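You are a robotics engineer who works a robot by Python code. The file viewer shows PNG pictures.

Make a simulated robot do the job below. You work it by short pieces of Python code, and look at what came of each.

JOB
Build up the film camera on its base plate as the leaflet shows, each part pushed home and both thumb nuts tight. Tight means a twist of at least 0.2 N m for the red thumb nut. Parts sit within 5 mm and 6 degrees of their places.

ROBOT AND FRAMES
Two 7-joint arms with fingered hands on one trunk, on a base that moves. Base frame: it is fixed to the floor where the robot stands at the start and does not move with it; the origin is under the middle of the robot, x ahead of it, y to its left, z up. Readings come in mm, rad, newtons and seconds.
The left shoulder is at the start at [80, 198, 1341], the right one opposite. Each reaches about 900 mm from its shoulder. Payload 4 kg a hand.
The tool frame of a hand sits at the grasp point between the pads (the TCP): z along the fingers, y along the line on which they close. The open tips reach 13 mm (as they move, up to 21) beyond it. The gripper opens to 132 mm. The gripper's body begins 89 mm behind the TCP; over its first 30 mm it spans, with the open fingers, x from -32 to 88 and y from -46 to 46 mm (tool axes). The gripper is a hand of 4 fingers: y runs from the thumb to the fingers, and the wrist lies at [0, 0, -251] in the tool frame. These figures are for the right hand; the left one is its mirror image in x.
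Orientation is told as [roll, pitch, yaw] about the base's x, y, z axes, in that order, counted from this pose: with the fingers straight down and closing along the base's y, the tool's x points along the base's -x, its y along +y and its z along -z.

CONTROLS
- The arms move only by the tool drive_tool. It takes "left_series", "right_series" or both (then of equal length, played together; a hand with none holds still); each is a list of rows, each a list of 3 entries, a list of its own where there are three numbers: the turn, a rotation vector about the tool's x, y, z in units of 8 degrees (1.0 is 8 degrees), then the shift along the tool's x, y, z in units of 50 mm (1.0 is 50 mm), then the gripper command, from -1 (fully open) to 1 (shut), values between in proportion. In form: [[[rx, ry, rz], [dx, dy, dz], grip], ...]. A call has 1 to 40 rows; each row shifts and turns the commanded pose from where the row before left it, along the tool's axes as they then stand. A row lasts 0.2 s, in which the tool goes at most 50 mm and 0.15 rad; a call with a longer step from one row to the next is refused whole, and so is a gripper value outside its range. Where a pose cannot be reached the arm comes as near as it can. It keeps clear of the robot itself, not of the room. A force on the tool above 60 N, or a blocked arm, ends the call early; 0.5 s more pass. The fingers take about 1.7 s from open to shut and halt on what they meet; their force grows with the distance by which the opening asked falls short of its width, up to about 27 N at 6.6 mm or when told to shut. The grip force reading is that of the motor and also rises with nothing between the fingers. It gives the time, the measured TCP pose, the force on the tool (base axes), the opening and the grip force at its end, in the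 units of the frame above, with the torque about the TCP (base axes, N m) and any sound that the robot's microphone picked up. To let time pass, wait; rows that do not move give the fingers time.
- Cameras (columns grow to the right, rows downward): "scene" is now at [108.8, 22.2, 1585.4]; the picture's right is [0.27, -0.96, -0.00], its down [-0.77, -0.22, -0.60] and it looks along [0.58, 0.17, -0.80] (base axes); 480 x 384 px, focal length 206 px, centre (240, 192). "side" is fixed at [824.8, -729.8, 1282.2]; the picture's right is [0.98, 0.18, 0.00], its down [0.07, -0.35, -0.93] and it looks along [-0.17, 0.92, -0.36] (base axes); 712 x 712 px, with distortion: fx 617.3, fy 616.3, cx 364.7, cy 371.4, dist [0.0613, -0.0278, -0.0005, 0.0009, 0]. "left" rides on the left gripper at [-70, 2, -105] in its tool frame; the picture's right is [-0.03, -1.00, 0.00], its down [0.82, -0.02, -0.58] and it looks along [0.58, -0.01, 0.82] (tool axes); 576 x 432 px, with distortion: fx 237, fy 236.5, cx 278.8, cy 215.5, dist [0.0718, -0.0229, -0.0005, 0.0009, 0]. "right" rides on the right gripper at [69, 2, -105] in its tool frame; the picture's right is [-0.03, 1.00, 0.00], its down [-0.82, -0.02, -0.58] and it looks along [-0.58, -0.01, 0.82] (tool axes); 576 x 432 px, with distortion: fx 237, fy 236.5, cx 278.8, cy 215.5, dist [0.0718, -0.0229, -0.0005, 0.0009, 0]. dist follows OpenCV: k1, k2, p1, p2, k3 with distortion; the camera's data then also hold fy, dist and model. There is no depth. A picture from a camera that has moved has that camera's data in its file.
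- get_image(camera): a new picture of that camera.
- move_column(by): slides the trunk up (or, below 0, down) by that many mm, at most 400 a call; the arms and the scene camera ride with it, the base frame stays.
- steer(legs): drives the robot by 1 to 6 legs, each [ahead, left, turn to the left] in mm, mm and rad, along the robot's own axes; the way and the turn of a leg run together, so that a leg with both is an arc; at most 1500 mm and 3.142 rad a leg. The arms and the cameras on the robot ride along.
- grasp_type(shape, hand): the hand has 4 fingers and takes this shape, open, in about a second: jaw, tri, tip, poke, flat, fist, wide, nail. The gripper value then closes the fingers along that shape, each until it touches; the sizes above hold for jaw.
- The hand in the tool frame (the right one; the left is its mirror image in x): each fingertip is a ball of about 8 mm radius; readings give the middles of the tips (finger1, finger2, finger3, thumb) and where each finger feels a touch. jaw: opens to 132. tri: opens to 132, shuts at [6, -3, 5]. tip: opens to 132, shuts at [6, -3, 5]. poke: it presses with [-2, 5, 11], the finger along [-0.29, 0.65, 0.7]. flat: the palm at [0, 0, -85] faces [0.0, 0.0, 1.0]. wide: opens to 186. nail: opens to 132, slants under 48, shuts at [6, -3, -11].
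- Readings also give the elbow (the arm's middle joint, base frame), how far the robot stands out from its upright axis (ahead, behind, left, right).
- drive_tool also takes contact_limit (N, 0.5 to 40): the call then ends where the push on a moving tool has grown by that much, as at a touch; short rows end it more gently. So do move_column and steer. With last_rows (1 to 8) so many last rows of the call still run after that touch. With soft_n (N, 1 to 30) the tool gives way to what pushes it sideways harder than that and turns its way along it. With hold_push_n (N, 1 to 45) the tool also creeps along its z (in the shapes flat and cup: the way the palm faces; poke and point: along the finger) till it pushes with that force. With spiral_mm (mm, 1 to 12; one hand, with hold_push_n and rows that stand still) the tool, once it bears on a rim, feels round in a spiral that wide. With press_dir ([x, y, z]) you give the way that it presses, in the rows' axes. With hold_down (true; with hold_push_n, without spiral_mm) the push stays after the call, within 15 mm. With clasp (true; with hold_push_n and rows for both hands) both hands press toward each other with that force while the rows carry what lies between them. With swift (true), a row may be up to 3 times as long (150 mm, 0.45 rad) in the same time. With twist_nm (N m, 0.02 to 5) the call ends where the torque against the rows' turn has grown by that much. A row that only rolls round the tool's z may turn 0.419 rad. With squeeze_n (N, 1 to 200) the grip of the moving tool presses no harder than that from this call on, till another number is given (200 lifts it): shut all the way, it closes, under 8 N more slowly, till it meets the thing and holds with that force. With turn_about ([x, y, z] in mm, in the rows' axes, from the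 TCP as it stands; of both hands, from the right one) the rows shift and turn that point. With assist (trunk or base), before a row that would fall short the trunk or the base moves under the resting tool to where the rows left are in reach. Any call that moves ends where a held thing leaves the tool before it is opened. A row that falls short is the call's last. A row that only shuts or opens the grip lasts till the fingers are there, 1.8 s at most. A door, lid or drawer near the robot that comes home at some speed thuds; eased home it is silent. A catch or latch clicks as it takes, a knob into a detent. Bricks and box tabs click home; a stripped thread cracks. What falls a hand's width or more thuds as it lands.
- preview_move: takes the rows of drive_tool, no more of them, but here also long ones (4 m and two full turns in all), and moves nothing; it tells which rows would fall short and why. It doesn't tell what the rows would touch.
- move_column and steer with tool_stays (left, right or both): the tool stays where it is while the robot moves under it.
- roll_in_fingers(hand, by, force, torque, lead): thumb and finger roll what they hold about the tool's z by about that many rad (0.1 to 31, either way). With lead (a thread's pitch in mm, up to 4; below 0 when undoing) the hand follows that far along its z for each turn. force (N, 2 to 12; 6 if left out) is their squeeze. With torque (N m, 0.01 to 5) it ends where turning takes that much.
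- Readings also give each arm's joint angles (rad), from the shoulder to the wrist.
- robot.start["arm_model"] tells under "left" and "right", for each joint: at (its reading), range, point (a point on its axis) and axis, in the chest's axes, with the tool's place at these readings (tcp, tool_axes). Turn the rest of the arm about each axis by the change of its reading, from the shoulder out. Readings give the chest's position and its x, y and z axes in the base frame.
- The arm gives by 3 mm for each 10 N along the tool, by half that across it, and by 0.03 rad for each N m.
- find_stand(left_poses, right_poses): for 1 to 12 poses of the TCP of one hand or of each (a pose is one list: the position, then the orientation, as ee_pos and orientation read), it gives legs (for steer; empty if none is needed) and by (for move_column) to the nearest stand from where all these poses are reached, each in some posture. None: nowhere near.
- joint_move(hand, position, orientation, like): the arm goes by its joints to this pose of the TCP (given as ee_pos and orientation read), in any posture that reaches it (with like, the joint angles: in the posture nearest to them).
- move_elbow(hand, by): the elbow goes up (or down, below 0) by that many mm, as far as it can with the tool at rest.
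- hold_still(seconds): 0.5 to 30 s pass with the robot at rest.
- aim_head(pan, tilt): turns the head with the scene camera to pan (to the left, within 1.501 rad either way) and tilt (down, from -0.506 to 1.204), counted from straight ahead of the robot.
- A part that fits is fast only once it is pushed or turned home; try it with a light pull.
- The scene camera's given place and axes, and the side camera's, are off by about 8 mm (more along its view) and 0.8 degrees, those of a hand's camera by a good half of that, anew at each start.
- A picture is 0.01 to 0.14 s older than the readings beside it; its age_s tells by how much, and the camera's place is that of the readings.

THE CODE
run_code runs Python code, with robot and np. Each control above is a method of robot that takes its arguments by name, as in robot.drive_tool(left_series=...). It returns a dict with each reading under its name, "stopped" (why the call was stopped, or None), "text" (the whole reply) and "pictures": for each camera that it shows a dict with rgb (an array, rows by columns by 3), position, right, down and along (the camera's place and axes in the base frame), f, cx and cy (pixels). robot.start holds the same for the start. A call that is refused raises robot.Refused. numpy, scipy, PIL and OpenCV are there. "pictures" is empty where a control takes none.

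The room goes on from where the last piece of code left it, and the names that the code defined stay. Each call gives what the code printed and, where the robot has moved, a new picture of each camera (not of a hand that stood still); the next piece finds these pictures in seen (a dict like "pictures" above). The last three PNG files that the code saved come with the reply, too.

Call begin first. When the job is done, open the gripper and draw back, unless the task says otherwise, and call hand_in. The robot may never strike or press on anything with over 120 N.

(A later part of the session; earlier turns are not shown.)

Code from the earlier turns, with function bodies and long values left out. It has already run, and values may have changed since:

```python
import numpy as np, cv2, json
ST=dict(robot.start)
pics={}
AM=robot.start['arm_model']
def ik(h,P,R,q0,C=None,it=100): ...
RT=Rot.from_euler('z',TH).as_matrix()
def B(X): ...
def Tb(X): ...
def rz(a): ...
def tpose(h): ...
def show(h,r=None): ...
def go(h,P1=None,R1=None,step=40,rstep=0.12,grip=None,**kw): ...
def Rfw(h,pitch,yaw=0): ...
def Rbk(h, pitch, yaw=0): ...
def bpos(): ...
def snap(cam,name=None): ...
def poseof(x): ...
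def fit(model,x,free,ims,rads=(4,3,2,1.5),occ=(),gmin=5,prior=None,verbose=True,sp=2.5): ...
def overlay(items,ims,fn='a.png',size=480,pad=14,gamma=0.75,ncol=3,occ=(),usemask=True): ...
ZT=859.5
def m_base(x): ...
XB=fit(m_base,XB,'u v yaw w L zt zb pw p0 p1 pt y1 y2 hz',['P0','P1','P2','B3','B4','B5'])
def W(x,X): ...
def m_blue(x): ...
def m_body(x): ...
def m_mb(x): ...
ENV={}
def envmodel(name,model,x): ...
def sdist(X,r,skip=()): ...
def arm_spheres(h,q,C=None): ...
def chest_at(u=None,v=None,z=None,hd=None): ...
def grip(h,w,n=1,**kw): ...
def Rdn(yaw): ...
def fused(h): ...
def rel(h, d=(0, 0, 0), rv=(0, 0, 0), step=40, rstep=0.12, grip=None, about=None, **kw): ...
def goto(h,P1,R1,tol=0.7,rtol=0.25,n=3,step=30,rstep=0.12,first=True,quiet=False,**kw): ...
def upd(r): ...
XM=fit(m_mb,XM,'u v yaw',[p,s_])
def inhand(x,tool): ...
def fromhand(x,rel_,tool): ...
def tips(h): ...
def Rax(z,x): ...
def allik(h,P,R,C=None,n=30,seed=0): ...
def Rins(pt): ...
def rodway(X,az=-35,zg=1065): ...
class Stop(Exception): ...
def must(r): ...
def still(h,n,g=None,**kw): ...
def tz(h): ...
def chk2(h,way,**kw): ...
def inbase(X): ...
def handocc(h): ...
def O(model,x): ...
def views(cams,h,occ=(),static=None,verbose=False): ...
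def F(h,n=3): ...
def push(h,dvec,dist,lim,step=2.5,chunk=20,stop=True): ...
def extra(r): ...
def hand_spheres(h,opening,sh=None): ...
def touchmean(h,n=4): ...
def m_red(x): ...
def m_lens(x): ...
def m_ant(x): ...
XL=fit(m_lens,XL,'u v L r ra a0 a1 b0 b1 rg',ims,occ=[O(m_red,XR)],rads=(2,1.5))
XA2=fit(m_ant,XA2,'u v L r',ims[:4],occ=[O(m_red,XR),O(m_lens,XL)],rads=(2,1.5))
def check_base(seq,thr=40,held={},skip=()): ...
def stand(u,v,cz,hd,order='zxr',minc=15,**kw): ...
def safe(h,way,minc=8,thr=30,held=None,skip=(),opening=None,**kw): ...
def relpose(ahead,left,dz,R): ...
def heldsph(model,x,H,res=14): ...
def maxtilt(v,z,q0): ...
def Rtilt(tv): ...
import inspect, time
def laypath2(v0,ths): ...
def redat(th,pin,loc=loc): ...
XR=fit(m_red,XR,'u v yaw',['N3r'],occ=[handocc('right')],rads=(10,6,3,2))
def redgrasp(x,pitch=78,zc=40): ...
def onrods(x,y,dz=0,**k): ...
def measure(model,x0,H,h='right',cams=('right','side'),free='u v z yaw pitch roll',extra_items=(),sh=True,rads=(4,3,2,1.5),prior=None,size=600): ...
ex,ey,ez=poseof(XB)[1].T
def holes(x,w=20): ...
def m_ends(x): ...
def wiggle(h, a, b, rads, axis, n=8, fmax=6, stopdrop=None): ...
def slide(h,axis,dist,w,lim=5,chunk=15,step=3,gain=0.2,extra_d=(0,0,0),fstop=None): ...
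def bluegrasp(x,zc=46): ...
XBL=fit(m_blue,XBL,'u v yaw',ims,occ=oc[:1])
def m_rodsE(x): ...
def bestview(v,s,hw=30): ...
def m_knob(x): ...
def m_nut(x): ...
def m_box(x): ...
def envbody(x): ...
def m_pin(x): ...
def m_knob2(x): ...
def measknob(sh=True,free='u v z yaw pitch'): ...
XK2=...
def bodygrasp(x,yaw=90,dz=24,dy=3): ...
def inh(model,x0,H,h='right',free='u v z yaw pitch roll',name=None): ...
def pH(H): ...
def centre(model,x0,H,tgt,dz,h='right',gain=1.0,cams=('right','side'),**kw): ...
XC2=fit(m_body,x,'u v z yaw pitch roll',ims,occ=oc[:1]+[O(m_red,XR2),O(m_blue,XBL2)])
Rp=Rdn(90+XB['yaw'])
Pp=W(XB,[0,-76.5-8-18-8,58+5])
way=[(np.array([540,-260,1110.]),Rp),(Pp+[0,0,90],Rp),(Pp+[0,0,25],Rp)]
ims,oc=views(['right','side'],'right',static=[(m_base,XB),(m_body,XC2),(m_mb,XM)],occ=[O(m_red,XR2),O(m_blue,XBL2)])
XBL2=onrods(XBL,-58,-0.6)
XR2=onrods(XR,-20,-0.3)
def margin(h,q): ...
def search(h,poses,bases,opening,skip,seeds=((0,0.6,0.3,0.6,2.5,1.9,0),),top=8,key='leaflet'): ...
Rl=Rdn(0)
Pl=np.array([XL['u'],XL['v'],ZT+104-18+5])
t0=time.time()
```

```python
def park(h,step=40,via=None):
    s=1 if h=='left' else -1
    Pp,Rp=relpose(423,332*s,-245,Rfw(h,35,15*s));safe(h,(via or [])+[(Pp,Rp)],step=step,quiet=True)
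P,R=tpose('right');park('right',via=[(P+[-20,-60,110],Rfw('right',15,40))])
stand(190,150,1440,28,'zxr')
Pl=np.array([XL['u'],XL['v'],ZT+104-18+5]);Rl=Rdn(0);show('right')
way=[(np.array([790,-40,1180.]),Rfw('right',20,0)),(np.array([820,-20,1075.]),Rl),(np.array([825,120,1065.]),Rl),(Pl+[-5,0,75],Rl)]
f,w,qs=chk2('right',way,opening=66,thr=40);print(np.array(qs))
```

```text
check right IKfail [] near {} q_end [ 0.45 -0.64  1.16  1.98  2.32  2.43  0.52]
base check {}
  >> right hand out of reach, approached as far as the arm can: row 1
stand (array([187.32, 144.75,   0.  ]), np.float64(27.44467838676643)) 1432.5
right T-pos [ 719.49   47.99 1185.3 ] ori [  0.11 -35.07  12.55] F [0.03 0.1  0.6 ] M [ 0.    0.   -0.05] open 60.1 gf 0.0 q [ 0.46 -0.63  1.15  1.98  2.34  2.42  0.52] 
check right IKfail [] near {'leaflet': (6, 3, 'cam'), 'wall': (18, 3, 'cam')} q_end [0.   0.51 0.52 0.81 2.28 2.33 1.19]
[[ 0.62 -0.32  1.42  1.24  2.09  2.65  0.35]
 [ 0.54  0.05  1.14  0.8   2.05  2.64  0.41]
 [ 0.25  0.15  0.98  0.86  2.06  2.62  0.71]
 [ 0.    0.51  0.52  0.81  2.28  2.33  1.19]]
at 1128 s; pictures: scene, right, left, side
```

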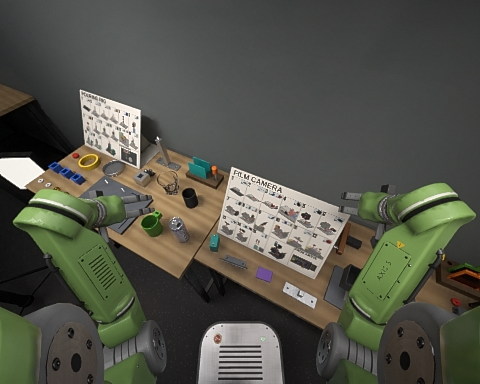

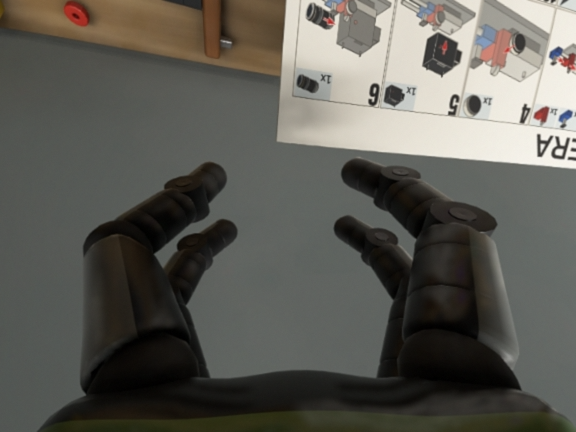

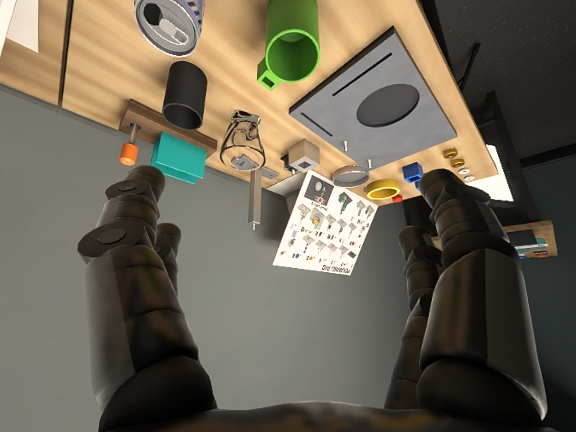

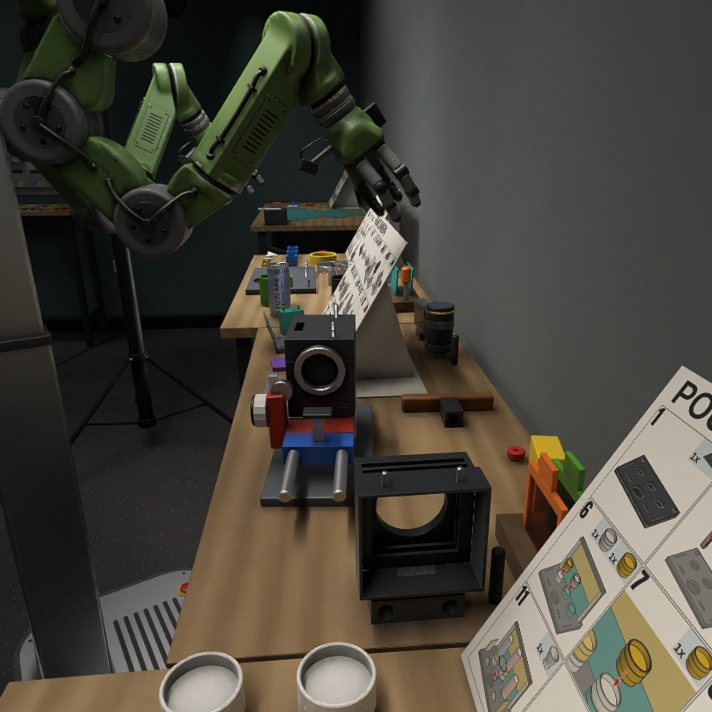

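```python
Rl=Rdn(25);grip('right',66,n=1,quiet=True)
way=[(np.array([790,-40,1180.]),Rfw('right',20,10)),(np.array([825,-20,1085.]),Rl),(np.array([830,120,1075.]),Rl),(Pl+[-5,0,110],Rl),(Pl+[0,0,45],Rl)]
chk2('right',way+[(Pl,Rl)],thr=40)
for w_ in way: safe('right',[w_],step=22,thr=35,minc=9,quiet=True,contact_limit=6)
still('right',2,quiet=True);snap('right','LE0');snap('side','LE0s');show('right')
x=fit(m_lens,XL,'u v L r',['LE0','LE0s'],occ=[handocc('right')],prior=dict(L=1,r=0.5));overlay([(m_lens,x),(m_ant,XA2)],['LE0','LE0s'],size=600,occ=[handocc('right')])
```

```text
check right IKfail [] near {'leaflet': (11, 4, 'cam'), 'wall': (16, 5, 'finger'), 'lens': (-3, 5, 'finger'), 'mon': (17, 5, 'finger'), 'ant2': (24, 5, 'finger')} q_end [0.   0.56 0.37 0.7  2.48 2.   0.95]
check right IKfail [] near {} q_end [ 0.66 -0.32  1.45  1.2   2.17  2.65  0.18]
check right IKfail [] near {'leaflet': (33, 0, 'finger'), 'wall': (34, 0, 'finger')} q_end [0.54 0.05 1.22 0.69 2.08 2.59 0.01]
check right IKfail [] near {'wall': (29, 0, 'finger'), 'leaflet': (29, 0, 'finger')} q_end [0.25 0.16 1.05 0.76 2.09 2.59 0.3 ]
check right IKfail [] near {'wall': (21, 0, 'finger'), 'leaflet': (33, 0, 'finger')} q_end [-0.    0.48  0.67  0.74  2.21  2.43  0.68]
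check right IKfail [] near {'wall': (16, 0, 'finger'), 'leaflet': (11, 0, 'cam'), 'lens': (19, 0, 'finger')} q_end [0.   0.52 0.49 0.74 2.38 2.17 0.85]
right T-pos [844.28 263.31 997.7 ] ori [-0.34 -0.23 25.04] F [ 0.   -0.73  0.2 ] M [-0.01 -0.03  0.04] open 65.4 gf 0.0 q [0.   0.51 0.5  0.74 2.37 2.18 0.85] 
u=843.3(0.2) v=263.8(0.2) L=104.7(0.4) r=28.0(0.1) | n,med: [(163, 0.47), (235, 0.58)]
at 1156 s; pictures: scene, right, side, a.png
```

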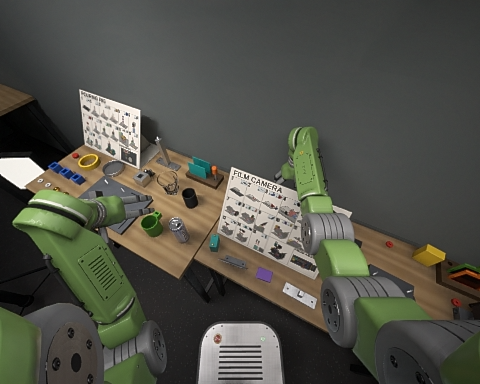

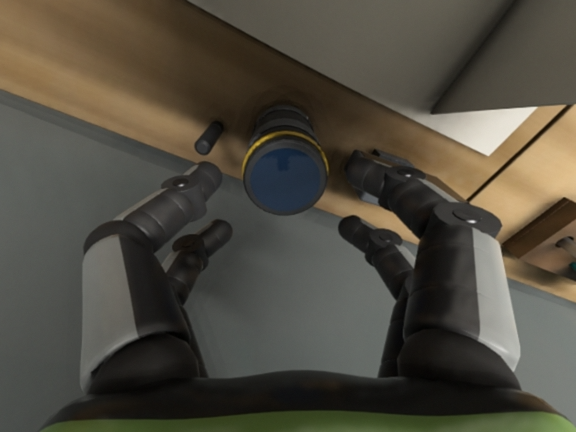

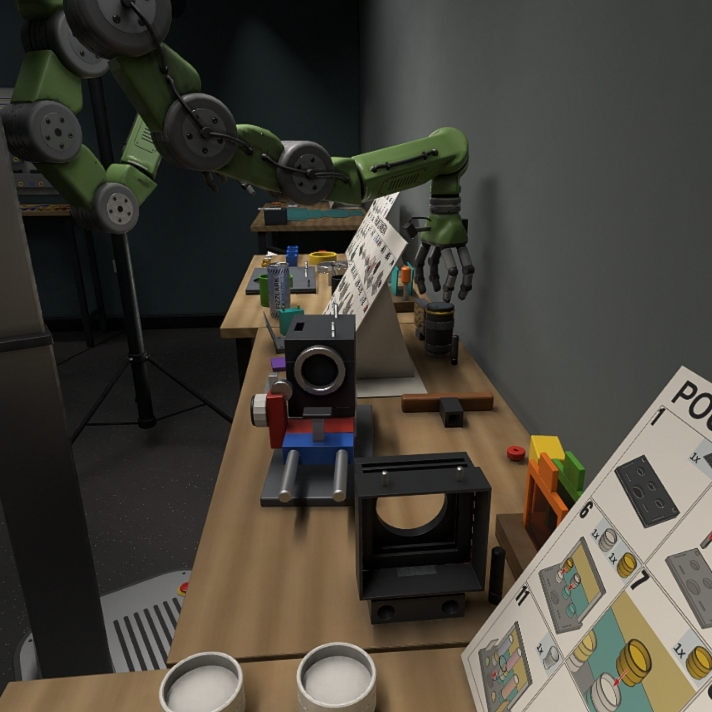

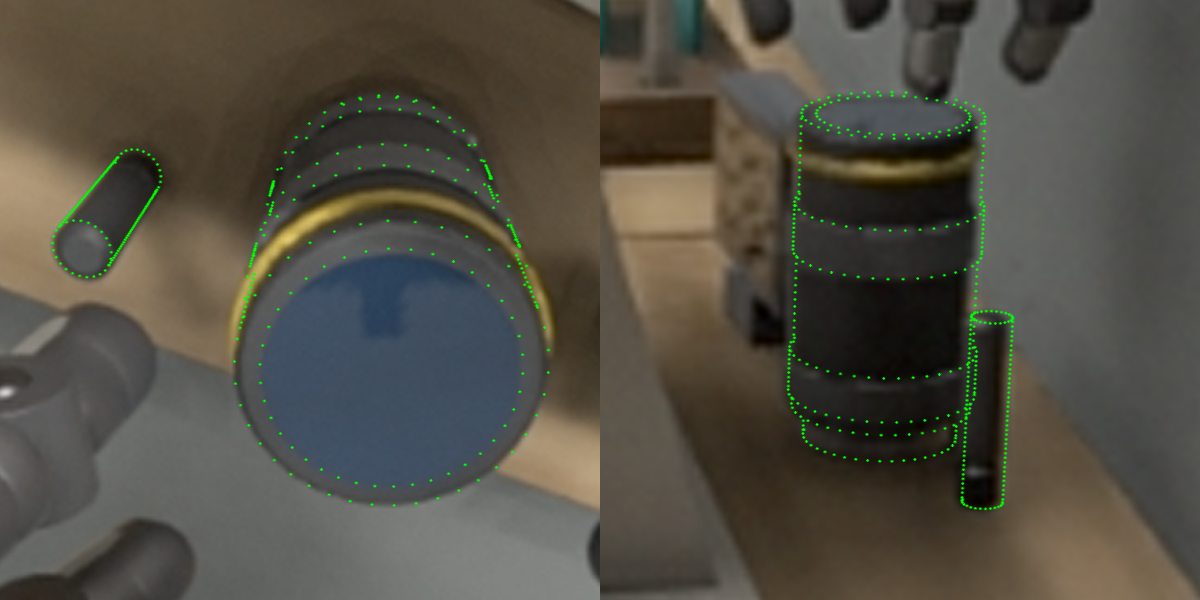

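```python
XL=x;Pl=np.array([XL['u'],XL['v'],ZT+88])
chk2('right',[(Pl,Rl)],thr=30,skip=('lens',))
goto('right',Pl,Rl,step=6,contact_limit=4,n=1)
grip('right',58,n=1,quiet=True);grip('right',None,n=1,squeeze_n=22);print(touchmean('right'));tips('right');print(F('right'))
HL=inhand(XL,fused('right'))
must(rel('right',[0,0,12],step=3,quiet=True));print(F('right',5),Tb(ST['right_wrist_torque']),tz('right'))
snap('right','LE1');snap('side','LE1s');xg=fromhand(XL,HL,pics['LE1']['tool'])
x=fit(m_lens,xg,'u v z pitch roll',['LE1','LE1s'],occ=[handocc('right')],prior=dict(u=2,v=2,z=2,pitch=2,roll=2));overlay([(m_lens,x)],['LE1','LE1s'],size=600,occ=[handocc('right')],pad=25)
```

```text
check right IKfail [] near {'wall': (15, 0, 'finger'), 'leaflet': (14, 0, 'cam'), 'mon': (15, 0, 'finger'), 'ant2': (21, 0, 'finger')} q_end [0.   0.57 0.35 0.71 2.49 1.99 0.95]
right at [844.77 262.9  948.32] err [-1.46  0.85 -0.82] [-0.13 -0.03 -0.04] F [-0.65 -0.44  1.1 ] q [0.01 0.56 0.36 0.72 2.48 2.   0.95] chestz 1433.0
right T-pos [844.24 262.08 947.7 ] ori [ 0.17  0.06 25.04] F [-0.05 -0.19  0.4 ] M [ 0.01 -0.02  0.02] open 37.1 gf 15.5 q [0.01 0.56 0.36 0.72 2.48 2.   0.95] 
[[ 15.78  23.65   5.2 ]
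 [-16.1   23.1    5.28]
 [-16.48 -20.85   5.08]
 [ 15.85 -22.15   4.98]]
tips [[17.9, 27.7, 5.2], [-17.8, 26.7, 4.7], [-17.9, -25.4, 5.4], [19.3, -26.7, 5.5]] touch [[16.0, 23.3, 5.6], [-16.5, 23.1, 5.0], [-17.0, -21.0, 4.6], [15.8, -22.6, 5.3]]
[-0.22  0.22 -0.03]
[-0.29  0.09 -3.38] [-0.    0.03  0.  ] n=4 open 37.3 gf 22.1 touch z [5.0, 5.4, 5.0, 4.8]
u=842.7(0.3) v=264.6(0.4) z=872.7(0.4) pitch=0.3(0.2) roll=-0.4(0.3) | n,med: [(111, 0.46), (180, 0.63)]
at 1168 s; pictures: scene, right, side, a.png
```

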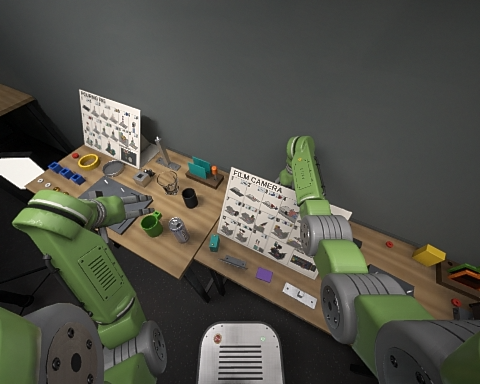

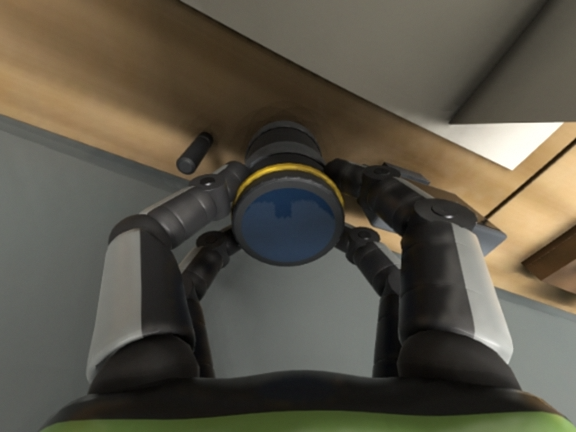

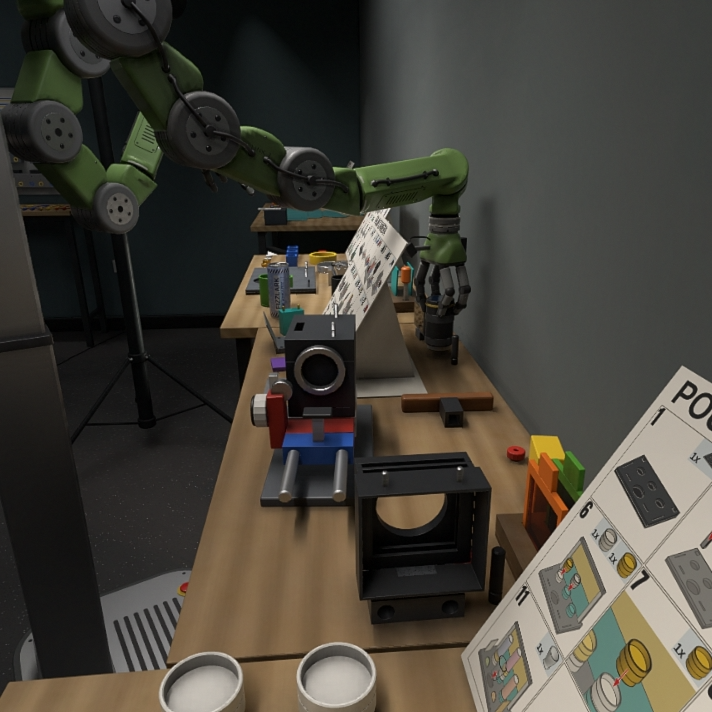

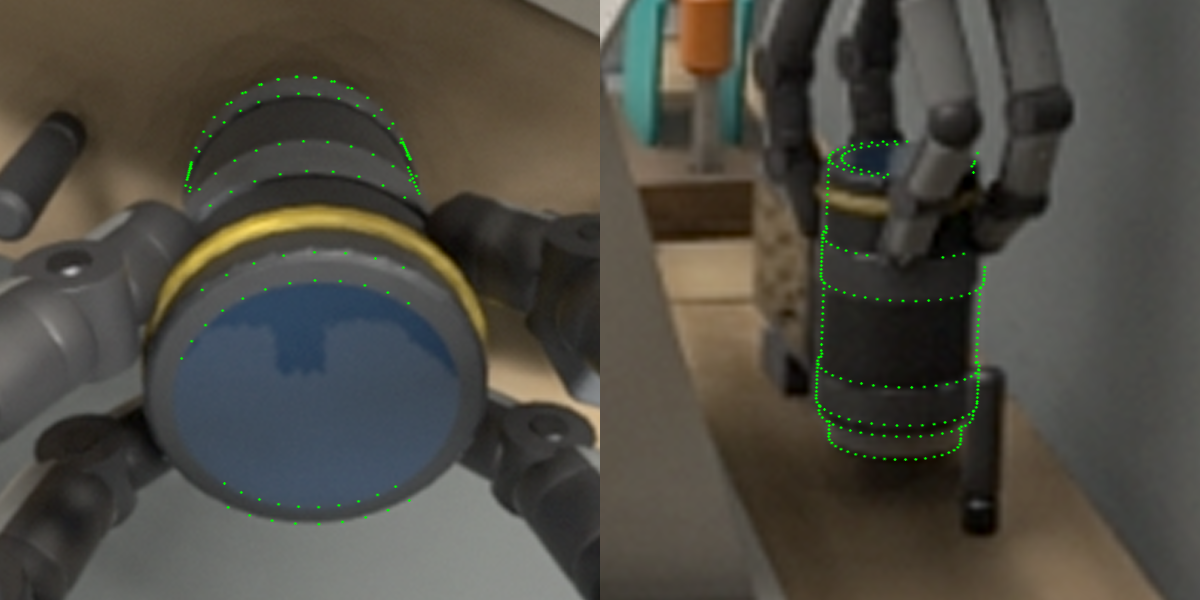

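```python
HL=inhand(x,pics['LE1']['tool']);print(HL[0]);hs=heldsph(m_lens,XL,HL);ENV.pop('lens',None)
P,R=tpose('right')
way=[(P+[0,0,55],R),(P+[-5,0,105],R),(np.array([830,120,1070.]),R),(np.array([822,-60,1075.]),R),(np.array([800,-110,1095.]),R)]
chk2('right',way,held=hs,thr=40)
for w_ in way: safe('right',[w_],held=hs,step=14,thr=20,minc=9,quiet=True);print(tz('right'))
show('right')
```

```text
[ 0.93  0.6  87.81]
check right IKfail [] near {'table': (27, 0, 'held'), 'wall': (17, 0, 'cam'), 'ant2': (31, 0, 'held'), 'mon': (39, 0, 'held'), 'leaflet': (12, 0, 'cam')} q_end [ 0.74 -0.01  1.33  0.66  2.06  2.63 -0.22]
check right IKfail [] near {'wall': (17, 0, 'cam'), 'leaflet': (12, 0, 'cam')} q_end [0.   0.51 0.54 0.74 2.33 2.26 0.8 ]
n=4 open 37.3 gf 21.6 touch z [5.1, 4.7, 5.0, 5.3]
check right IKfail [] near {'wall': (17, 0, 'cam'), 'leaflet': (17, 0, 'cam')} q_end [-0.    0.48  0.7   0.72  2.2   2.44  0.67]
n=4 open 37.3 gf 22.2 touch z [4.9, 4.6, 5.2, 4.1]
check right IKfail [] near {} q_end [0.25 0.15 1.04 0.78 2.09 2.59 0.3 ]
n=4 open 37.3 gf 21.8 touch z [5.1, 4.8, 5.0, 5.3]
check right IKfail [] near {} q_end [ 0.63  0.05  1.18  0.73  2.1   2.58 -0.07]
n=4 open 37.3 gf 21.6 touch z [5.0, 4.3, 5.2, 5.8]
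check right IKfail [] near {} q_end [ 0.74 -0.01  1.33  0.66  2.06  2.62 -0.21]
n=4 open 37.3 gf 22.2 touch z [4.6, 4.9, 4.4, 5.0]
right T-pos [ 798.69 -110.32 1094.5 ] ori [ 0.06  0.29 25.04] F [-0.23 -0.45 -3.1 ] M [ 0.02 -0.01 -0.02] open 37.3 gf 22.2 q [ 0.74 -0.02  1.34  0.66  2.05  2.63 -0.21]
at 1178 s; pictures: scene, right, side
```

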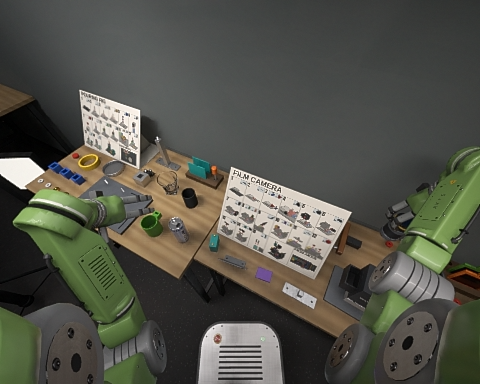

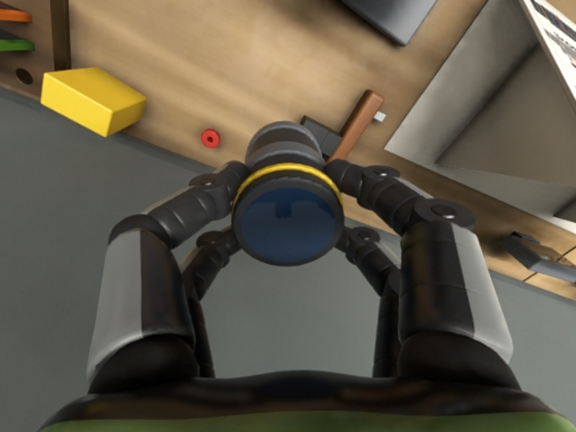

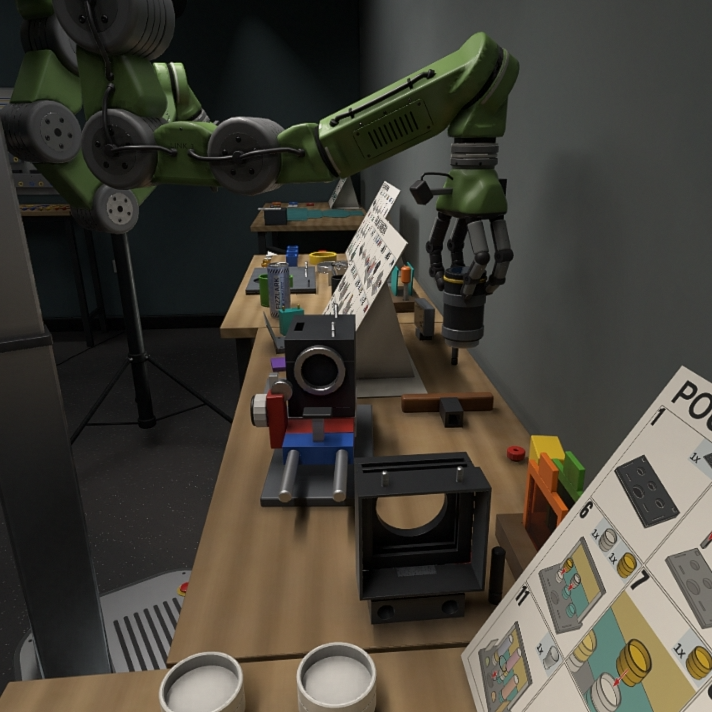

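```python
mz=inbase(W(XC2,[0,-71,XC2['mz']]));print(mz)
def lenspose(y,roll): # y: lens rear in base frame; roll 0 = camera up, 90 = camera toward robot
    R=Rax(ey,ez*np.cos(np.radians(roll))-ex*np.sin(np.radians(roll)));return W(XB,[0,y-88,138.6]),R
seeds=[(0.5,0.6,0.3,0.9,1.2,1.8,0),(0.3,0.5,-0.3,1.2,1.0,1.8,1.0),(0.6,0.3,0.8,0.8,0.5,1.9,0)]
for roll in(0,45,90):
    print(roll);o=search('right',[lenspose(-45,roll),lenspose(0,roll)],[(u,v,z,0) for u in(0,60,120) for v in(-100,-170,-240) for z in(1350,1430)],40,(),seeds=seeds[:1],top=4,key='mb')
```

```text
[  0.63 -10.03 139.14]
0
45
90
at 1178 s; pictures: none, as the robot has not moved
```

```python
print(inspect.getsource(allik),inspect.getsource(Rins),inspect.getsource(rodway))
for base in[(60,-170,1400,0),(120,-170,1350,0),(150,-170,1400,0),(150,-170,1300,0),(60,-300,1350,0),(30,-400,1350,20)]:
    C=chest_at(*base)
    for roll in(0,90):
        P_,R_=lenspose(-20,roll);r=allik('right',P_,R_,C,n=20);print(base,roll,r)
```

```text
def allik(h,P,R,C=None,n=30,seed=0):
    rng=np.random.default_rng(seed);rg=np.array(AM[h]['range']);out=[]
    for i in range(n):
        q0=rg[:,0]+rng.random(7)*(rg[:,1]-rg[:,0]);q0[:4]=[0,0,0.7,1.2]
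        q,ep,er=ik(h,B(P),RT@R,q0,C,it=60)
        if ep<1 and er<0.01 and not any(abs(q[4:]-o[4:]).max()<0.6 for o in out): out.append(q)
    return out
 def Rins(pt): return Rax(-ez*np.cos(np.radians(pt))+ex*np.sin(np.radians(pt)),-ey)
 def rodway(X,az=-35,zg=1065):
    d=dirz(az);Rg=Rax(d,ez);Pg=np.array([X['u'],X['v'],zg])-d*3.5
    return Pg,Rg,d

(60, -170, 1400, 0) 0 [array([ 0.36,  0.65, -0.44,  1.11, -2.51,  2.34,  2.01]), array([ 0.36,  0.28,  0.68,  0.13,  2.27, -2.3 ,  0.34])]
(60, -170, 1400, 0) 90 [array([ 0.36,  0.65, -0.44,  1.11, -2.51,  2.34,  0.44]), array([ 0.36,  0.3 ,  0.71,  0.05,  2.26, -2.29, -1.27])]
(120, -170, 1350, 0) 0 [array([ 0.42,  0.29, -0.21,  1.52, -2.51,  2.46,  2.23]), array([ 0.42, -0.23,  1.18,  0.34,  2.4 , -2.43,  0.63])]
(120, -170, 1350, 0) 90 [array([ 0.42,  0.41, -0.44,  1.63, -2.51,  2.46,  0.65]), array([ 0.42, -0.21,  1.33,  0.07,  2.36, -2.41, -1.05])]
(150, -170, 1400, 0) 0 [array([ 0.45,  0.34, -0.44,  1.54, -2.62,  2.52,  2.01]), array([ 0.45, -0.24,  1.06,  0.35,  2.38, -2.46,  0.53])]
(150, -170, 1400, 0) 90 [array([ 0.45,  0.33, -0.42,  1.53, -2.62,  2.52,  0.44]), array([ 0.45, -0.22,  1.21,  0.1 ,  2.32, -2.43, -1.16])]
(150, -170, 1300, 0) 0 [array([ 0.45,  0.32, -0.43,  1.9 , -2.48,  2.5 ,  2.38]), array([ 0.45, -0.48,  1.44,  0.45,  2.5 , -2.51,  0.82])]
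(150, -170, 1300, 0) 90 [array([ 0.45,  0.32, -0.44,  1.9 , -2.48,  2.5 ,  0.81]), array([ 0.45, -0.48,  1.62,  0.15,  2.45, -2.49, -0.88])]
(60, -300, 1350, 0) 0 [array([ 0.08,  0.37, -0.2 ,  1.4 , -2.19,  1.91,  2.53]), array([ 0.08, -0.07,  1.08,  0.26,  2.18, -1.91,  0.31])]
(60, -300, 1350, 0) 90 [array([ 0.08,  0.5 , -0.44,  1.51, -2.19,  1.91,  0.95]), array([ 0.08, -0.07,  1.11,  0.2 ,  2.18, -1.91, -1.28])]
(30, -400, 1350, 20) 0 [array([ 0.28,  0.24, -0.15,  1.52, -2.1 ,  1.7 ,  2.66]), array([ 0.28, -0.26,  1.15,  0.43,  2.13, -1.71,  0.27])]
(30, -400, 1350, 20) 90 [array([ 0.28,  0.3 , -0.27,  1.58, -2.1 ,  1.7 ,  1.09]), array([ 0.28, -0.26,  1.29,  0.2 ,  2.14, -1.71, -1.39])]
at 1178 s; pictures: none, as the robot has not moved
```

```python
for roll,j7 in((0,0.3),(90,-1.28)):
    print(roll);o=search('right',[lenspose(-45,roll),lenspose(0,roll)],[(u,v,z,0) for u in(0,50,100) for v in(-200,-260,-320) for z in(1300,1360,1420)],40,(),seeds=[(0.1,0,1.0,0.3,2.2,-1.9,j7)],top=6,key='mb')
```

```text
0
(50, -320, 1300, 0) {'mb': 2, 'blue': 14} 0.32 [ 0.09 -0.13  1.19  0.35  2.19 -1.92  0.46] [-0.02 -0.12  1.17  0.37  2.14 -1.78  0.4 ]
(100, -260, 1300, 0) {'mb': 2, 'blue': 14} 0.3 [ 0.25 -0.35  1.35  0.41  2.29 -2.16  0.59] [ 0.13 -0.38  1.35  0.45  2.22 -1.99  0.51]
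(100, -260, 1360, 0) {'mb': 2, 'blue': 14} 0.3 [ 0.25 -0.23  1.15  0.34  2.26 -2.15  0.44] [ 0.13 -0.25  1.15  0.38  2.21 -1.99  0.36]
(100, -320, 1360, 0) {'mb': 2, 'blue': 14} 0.35 [ 0.1  -0.28  1.17  0.39  2.19 -1.93  0.33] [-0.02 -0.27  1.16  0.4   2.15 -1.78  0.26]
(100, -320, 1300, 0) {'mb': 2, 'blue': 14} 0.29 [ 0.1  -0.41  1.36  0.47  2.2  -1.94  0.48] [-0.02 -0.4   1.35  0.48  2.13 -1.78  0.41]
(100, -200, 1300, 0) {'mb': 2, 'blue': 14} 0.29 [ 0.39 -0.25  1.32  0.32  2.42 -2.39  0.71] [ 0.28 -0.31  1.33  0.39  2.32 -2.21  0.62]
90
(50, -320, 1300, 0) {'mb': -7, 'rods': 13, 'blue': 6} 0.32 [ 0.09 -0.13  1.19  0.35  2.19 -1.92 -1.11] [-0.02 -0.12  1.17  0.36  2.14 -1.78 -1.17]
(100, -260, 1300, 0) {'mb': -7, 'rods': 13, 'blue': 6} 0.3 [ 0.25 -0.35  1.36  0.41  2.29 -2.16 -0.98] [ 0.13 -0.38  1.35  0.45  2.22 -1.99 -1.06]
(100, -260, 1360, 0) {'mb': -7, 'rods': 13, 'blue': 6} 0.3 [ 0.25 -0.23  1.16  0.34  2.26 -2.15 -1.14] [ 0.13 -0.25  1.16  0.38  2.21 -1.99 -1.21]
(100, -320, 1360, 0) {'mb': -7, 'rods': 13, 'blue': 6} 0.35 [ 0.1  -0.28  1.18  0.38  2.19 -1.93 -1.24] [-0.02 -0.27  1.16  0.4   2.15 -1.78 -1.31]
(100, -320, 1300, 0) {'mb': -7, 'rods': 13, 'blue': 6} 0.29 [ 0.1  -0.41  1.37  0.47  2.2  -1.94 -1.09] [-0.02 -0.4   1.35  0.48  2.13 -1.78 -1.16]
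(100, -200, 1300, 0) {'mb': -7, 'rods': 13, 'blue': 6} 0.28 [ 0.39 -0.25  1.32  0.32  2.42 -2.39 -0.86] [ 0.28 -0.31  1.33  0.39  2.32 -2.21 -0.95]
at 1178 s; pictures: none, as the robot has not moved
```

```python
def steer_stay(u,v,hd,h='right'):
    b,h0=bpos();oth='left' if h=='right' else 'right'
    w=check_base([(u,v,ST['chest position'][2],h0),(u,v,ST['chest position'][2],hd)]);w={k:x_ for k,x_ in w.items() if k[0]==oth}
    if w and min(w.values())<20: raise Stop('base check')
    d_=rz(-h0)@(np.array([u,v,0])-b);legs=[[float(d_[0]),float(d_[1]),0]]
    if abs(hd-h0)>1: legs.append([0,0,float(np.radians(hd-h0))])
    r=upd(robot.steer(legs=legs,tool_stays=h));extra(r);print(r['stopped'],bpos(),tpose(h)[0]);return r
P,R=tpose('right')
safe('right',[(np.array([775,-200,1095.]),R)],held=hs,step=14,quiet=True)
stand(150,20,ST['chest position'][2],27.4,'x',held={'right':hs});show('right')
steer_stay(120,-120,0);print(tz('right'));show('right')
```

```text
check right IKfail [] near {} q_end [ 0.94  0.03  1.32  0.6   2.1   2.57 -0.37]
base check {}
stand (array([149.72,  24.66,   0.  ]), np.float64(27.330086827740267)) 1432.3
right T-pos [ 735.31 -327.67 1094.1 ] ori [ 0.34  0.29 24.81] F [-0.26 -0.55 -3.  ] M [ 0.02  0.02 -0.01] open 37.3 gf 22.0 q [ 0.94  0.04  1.32  0.6   2.09  2.58 -0.38] 
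base check {}
None (array([ 120.2 , -123.22,    0.  ]), np.float64(-0.11459155902616475)) [ 736.62 -324.51 1097.8 ]
n=4 open 37.0 gf 21.5 touch z [4.9, 3.0, 3.9, 5.1]
right T-pos [ 736.62 -324.51 1097.8 ] ori [ 0.4   0.34 24.87] F [ 0.01 -0.32 -2.6 ] M [-0.02  0.05  0.  ] open 37.0 gf 21.5 q [0.01 0.41 0.89 0.65 2.11 2.56 0.09]
at 1190 s; pictures: scene, right, left, side
```

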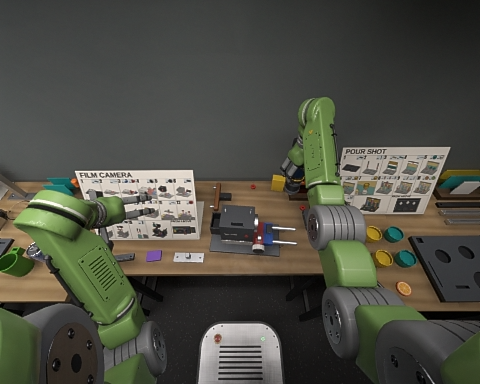

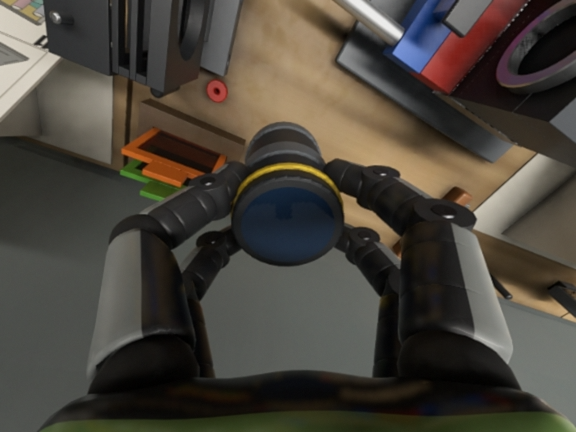

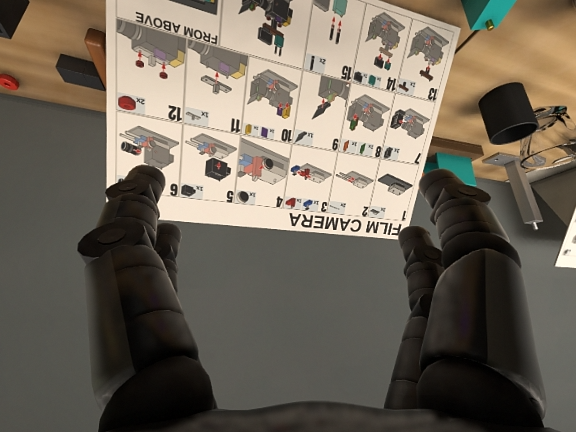

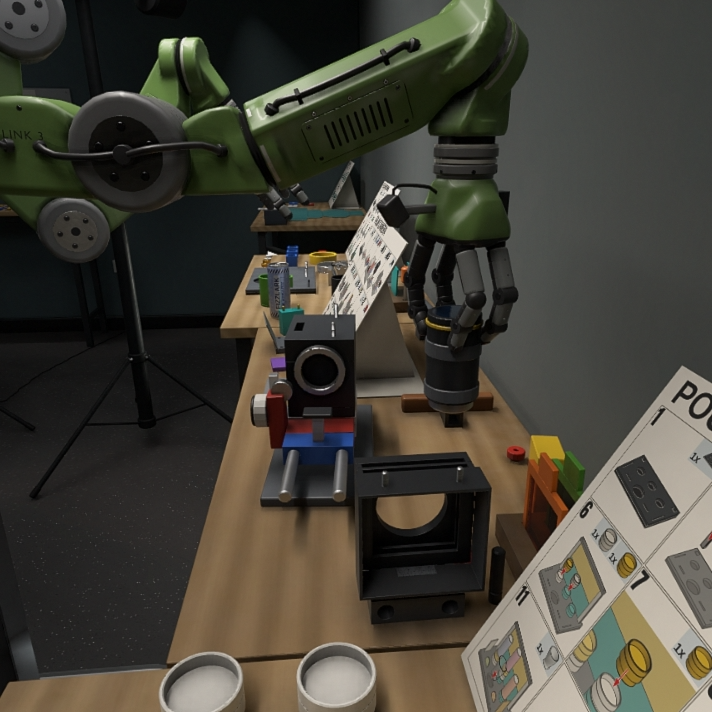

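```python
snap('right','LE2');snap('side','LE2s');xg=fromhand(XL,HL,pics['LE2']['tool'])
x=fit(m_lens,xg,'u v z pitch roll',['LE2','LE2s'],occ=[handocc('right')],prior=dict(u=2,v=2,z=2,pitch=2,roll=2))
x=fit(m_lens,x,'u v z pitch roll z1 r0 r ra a0 a1 b0 b1 rg',['LE2','LE2s'],occ=[handocc('right')],rads=(2,1.5,1.2),prior=dict(u=2,v=2,z=2,pitch=2,roll=2))
overlay([(m_lens,x)],['LE2s'],size=900,occ=[handocc('right')],pad=12)
for k in 'z1 r0 r ra a0 a1 b0 b1 rg'.split(): XL[k]=x[k]
HL=inhand(x,pics['LE2']['tool']);pH(HL)
stand(-40,-120,ST['chest position'][2],0,'x',held={'right':hs})
steer_stay(-40,-260,0);print(tz('right'))
```

```text
u=735.4(0.3) v=-324.1(0.3) z=1009.7(0.2) pitch=0.0(0.2) roll=-0.1(0.3) | n,med: [(103, 0.6), (211, 0.53)]
u=734.9(0.3) v=-324.5(0.4) z=1010.4(0.3) pitch=0.2(0.2) roll=0.4(0.3) z1=10.6(0.5) r0=23.9(0.5) r=27.3(0.2) ra=28.5(0.2) a0=13.7(0.5) a1=27.9(0.5) b0=60.2(0.5) b1=75.6(0.6) rg=22.4(0.3) | n,med: [(92, 0.31), (195, 0.37)]
in hand [ 1.21  0.99 86.72] [-38.98 175.46  -0.24]
base check {}
stand (array([ -40.53, -115.41,    0.  ]), np.float64(-0.17188733853924712)) 1433.8
base check {}
None (array([ -40.54, -262.66,    0.  ]), np.float64(-0.5156620156177414)) [ 574.21 -323.71 1100.3 ]
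n=4 open 36.8 gf 21.6 touch z [4.6, 4.3, 4.2, 4.9]
at 1196 s; pictures: scene, right, left, side, a.png
```

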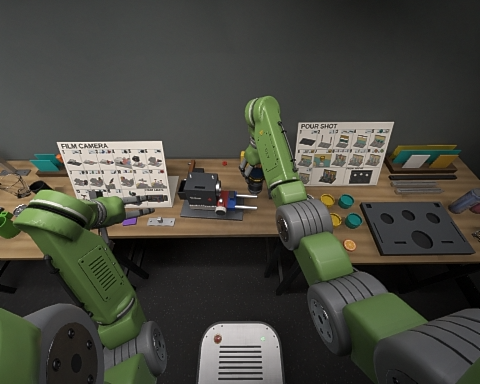

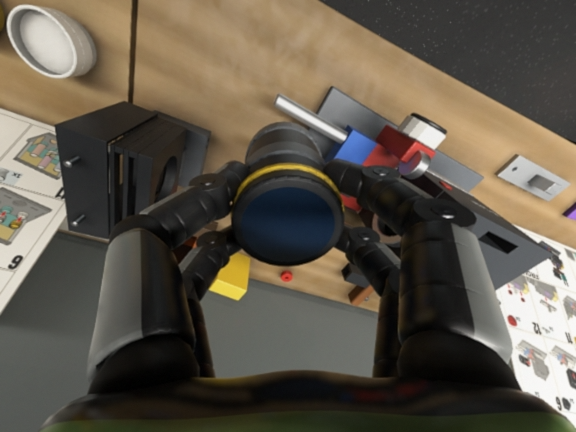

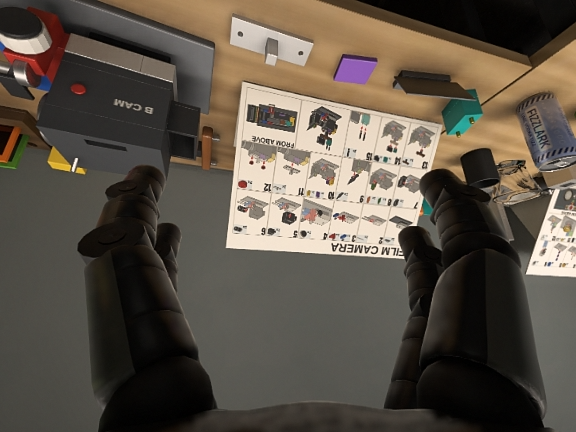

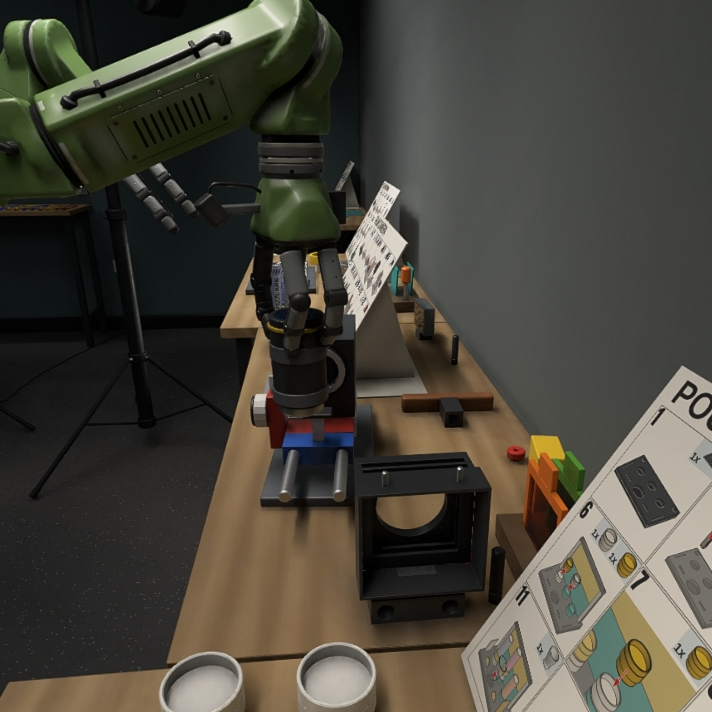

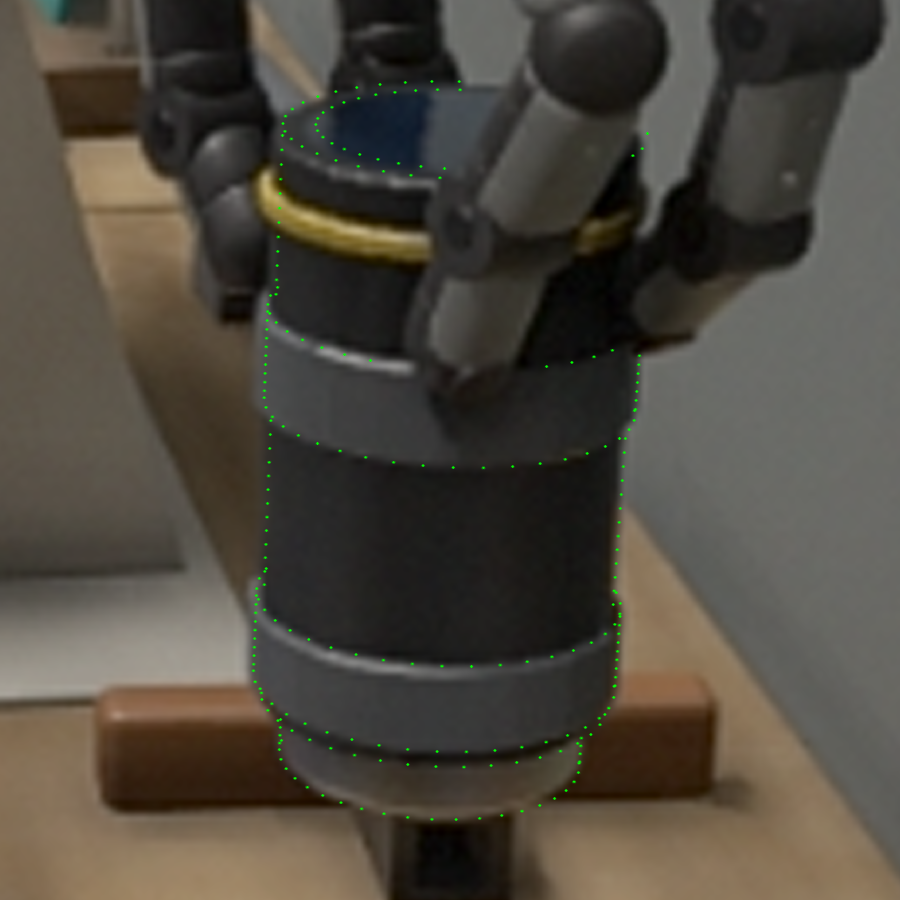

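```python
XLp=dict(XL,u=528,v=-402,z=ZT,pitch=0,roll=0,yaw=0)
def lensside(x,pitch=86,yaw=-15,zc=57,deep=3):
    R=Rbk('right',pitch,yaw);return np.array([x['u'],x['v'],ZT+zc])-R@[0,0,5-deep],R
P,R=tpose('right');Pp=np.array([528,-402,ZT+87.])
Pg,Rg=lensside(XLp)
f,w,qs=chk2('right',[(Pp+[0,0,90],R),(Pp,R),(Pp+[0,0,50],R),(Pp+[-70,0,80],Rbk('right',45,-50)),(Pg-Rg[:,2]*60+[0,0,20],Rg),(Pg,Rg)],opening=72,thr=30);print(np.array(qs))
safe('right',[(Pp+[0,0,90],R),(Pp+[0,0,10],R)],held=hs,step=12,quiet=True,minc=5)
push('right',[0,0,-1],16,4,step=1.5,chunk=16);print(tpose('right')[0])
```

```text
check right IKfail [] near {'rods': (13, 5, 'finger')} q_end [-0.47 -0.27  0.46  0.88  0.89  0.95  0.39]
[[-0.12  0.19  0.85  0.89  2.15  2.52  0.26]
 [-0.12  0.24  0.56  0.94  2.38  2.19  0.49]
 [-0.12  0.21  0.71  0.94  2.25  2.38  0.36]
 [-0.57 -0.51  1.22  1.06  1.72  1.97 -0.88]
 [-0.64 -0.49  0.58  1.05  1.02  1.09  0.2 ]
 [-0.47 -0.27  0.46  0.88  0.89  0.95  0.39]]
check right IKfail [] near {'table': (9, 1, 'held')} q_end [-0.12  0.24  0.59  0.94  2.36  2.23  0.47]
  adv 9.6 F [-0.08  0.   -3.26] M [-0.01 -0.01 -0.01] open 36.9 STOP stopped in row 10 (right hand): the force on the tool change
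[ 527.94 -405.66  948.5 ]
at 1205 s; pictures: scene, right, side
```

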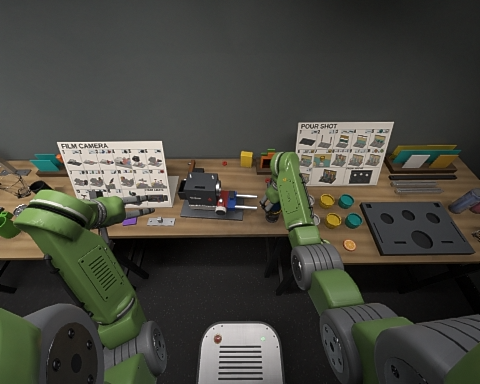

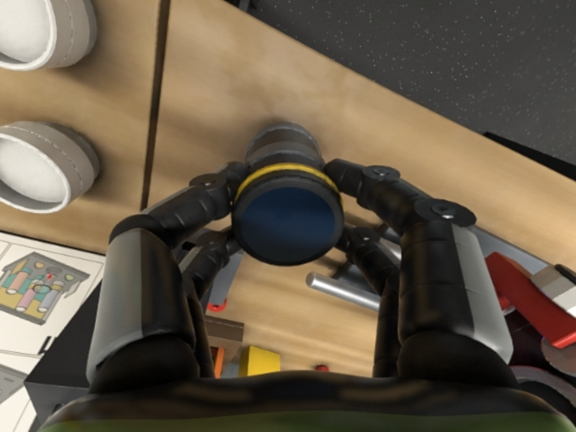

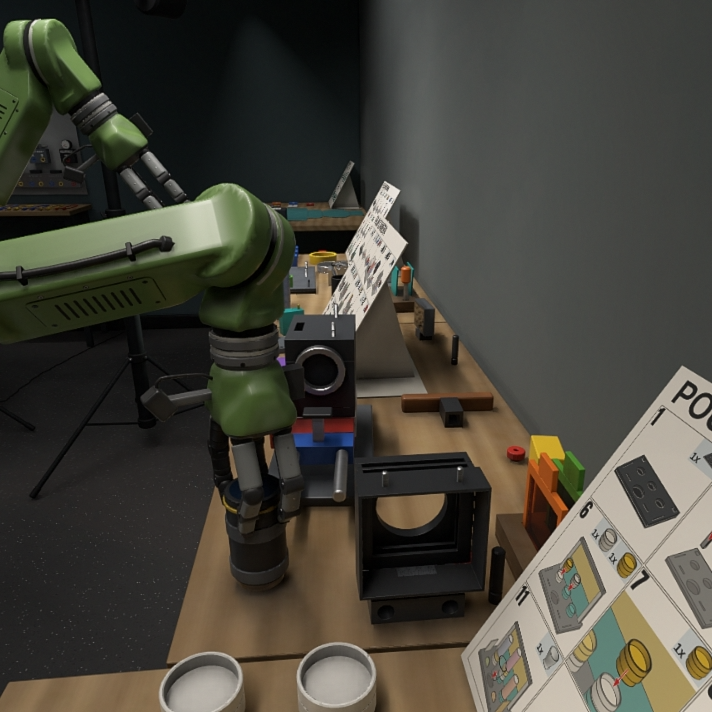

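```python
def settle(h,w,step=0.8,n=6,target=0.3):
    for i in range(n):
        f=F(h)
        if f[2]>-w*target: break
        rel(h,[0,0,-step],quiet=True)
    print('settled',f,tpose(h)[0])
settle('right',3.4)
grip('right',48,n=2,quiet=True);grip('right',72,n=2,quiet=True);must(rel('right',[0,0,50],step=10,quiet=True,contact_limit=4))
ims,oc=views(['right','side'],'right');XLp=fit(m_lens,dict(XLp,v=-405),'u v',ims,occ=oc);envmodel('lens',m_lens,XLp)
Pg,Rg=lensside(XLp);P,R=tpose('right')
safe('right',[(P+[0,0,15],R),(P+[-75,0,35],Rbk('right',45,-50)),(Pg-Rg[:,2]*65+[0,0,20],Rg),(Pg-Rg[:,2]*55,Rg)],step=25,quiet=True)
still('right',2,quiet=True)
p=snap('right','LE3');ps=snap('side','LE3s');x=fit(m_lens,XLp,'u v',[p,ps],occ=[handocc('right')]);overlay([(m_lens,x)],[p,ps],size=500)
```

```text
settled [0.86 0.49 1.94] [ 528.86 -404.99  948.2 ]
u=527.6(0.1) v=-404.1(0.1) | n,med: [(167, 0.63), (212, 0.49)]
check right IKfail [] near {'lens': (20, 3, 'finger')} q_end [-0.62 -0.43  0.53  0.97  0.96  1.09  0.29]
u=528.0(0.1) v=-404.8(0.1) | n,med: [(236, 0.71), (249, 0.53)]
at 1228 s; pictures: scene, right, left, side, a.png
```

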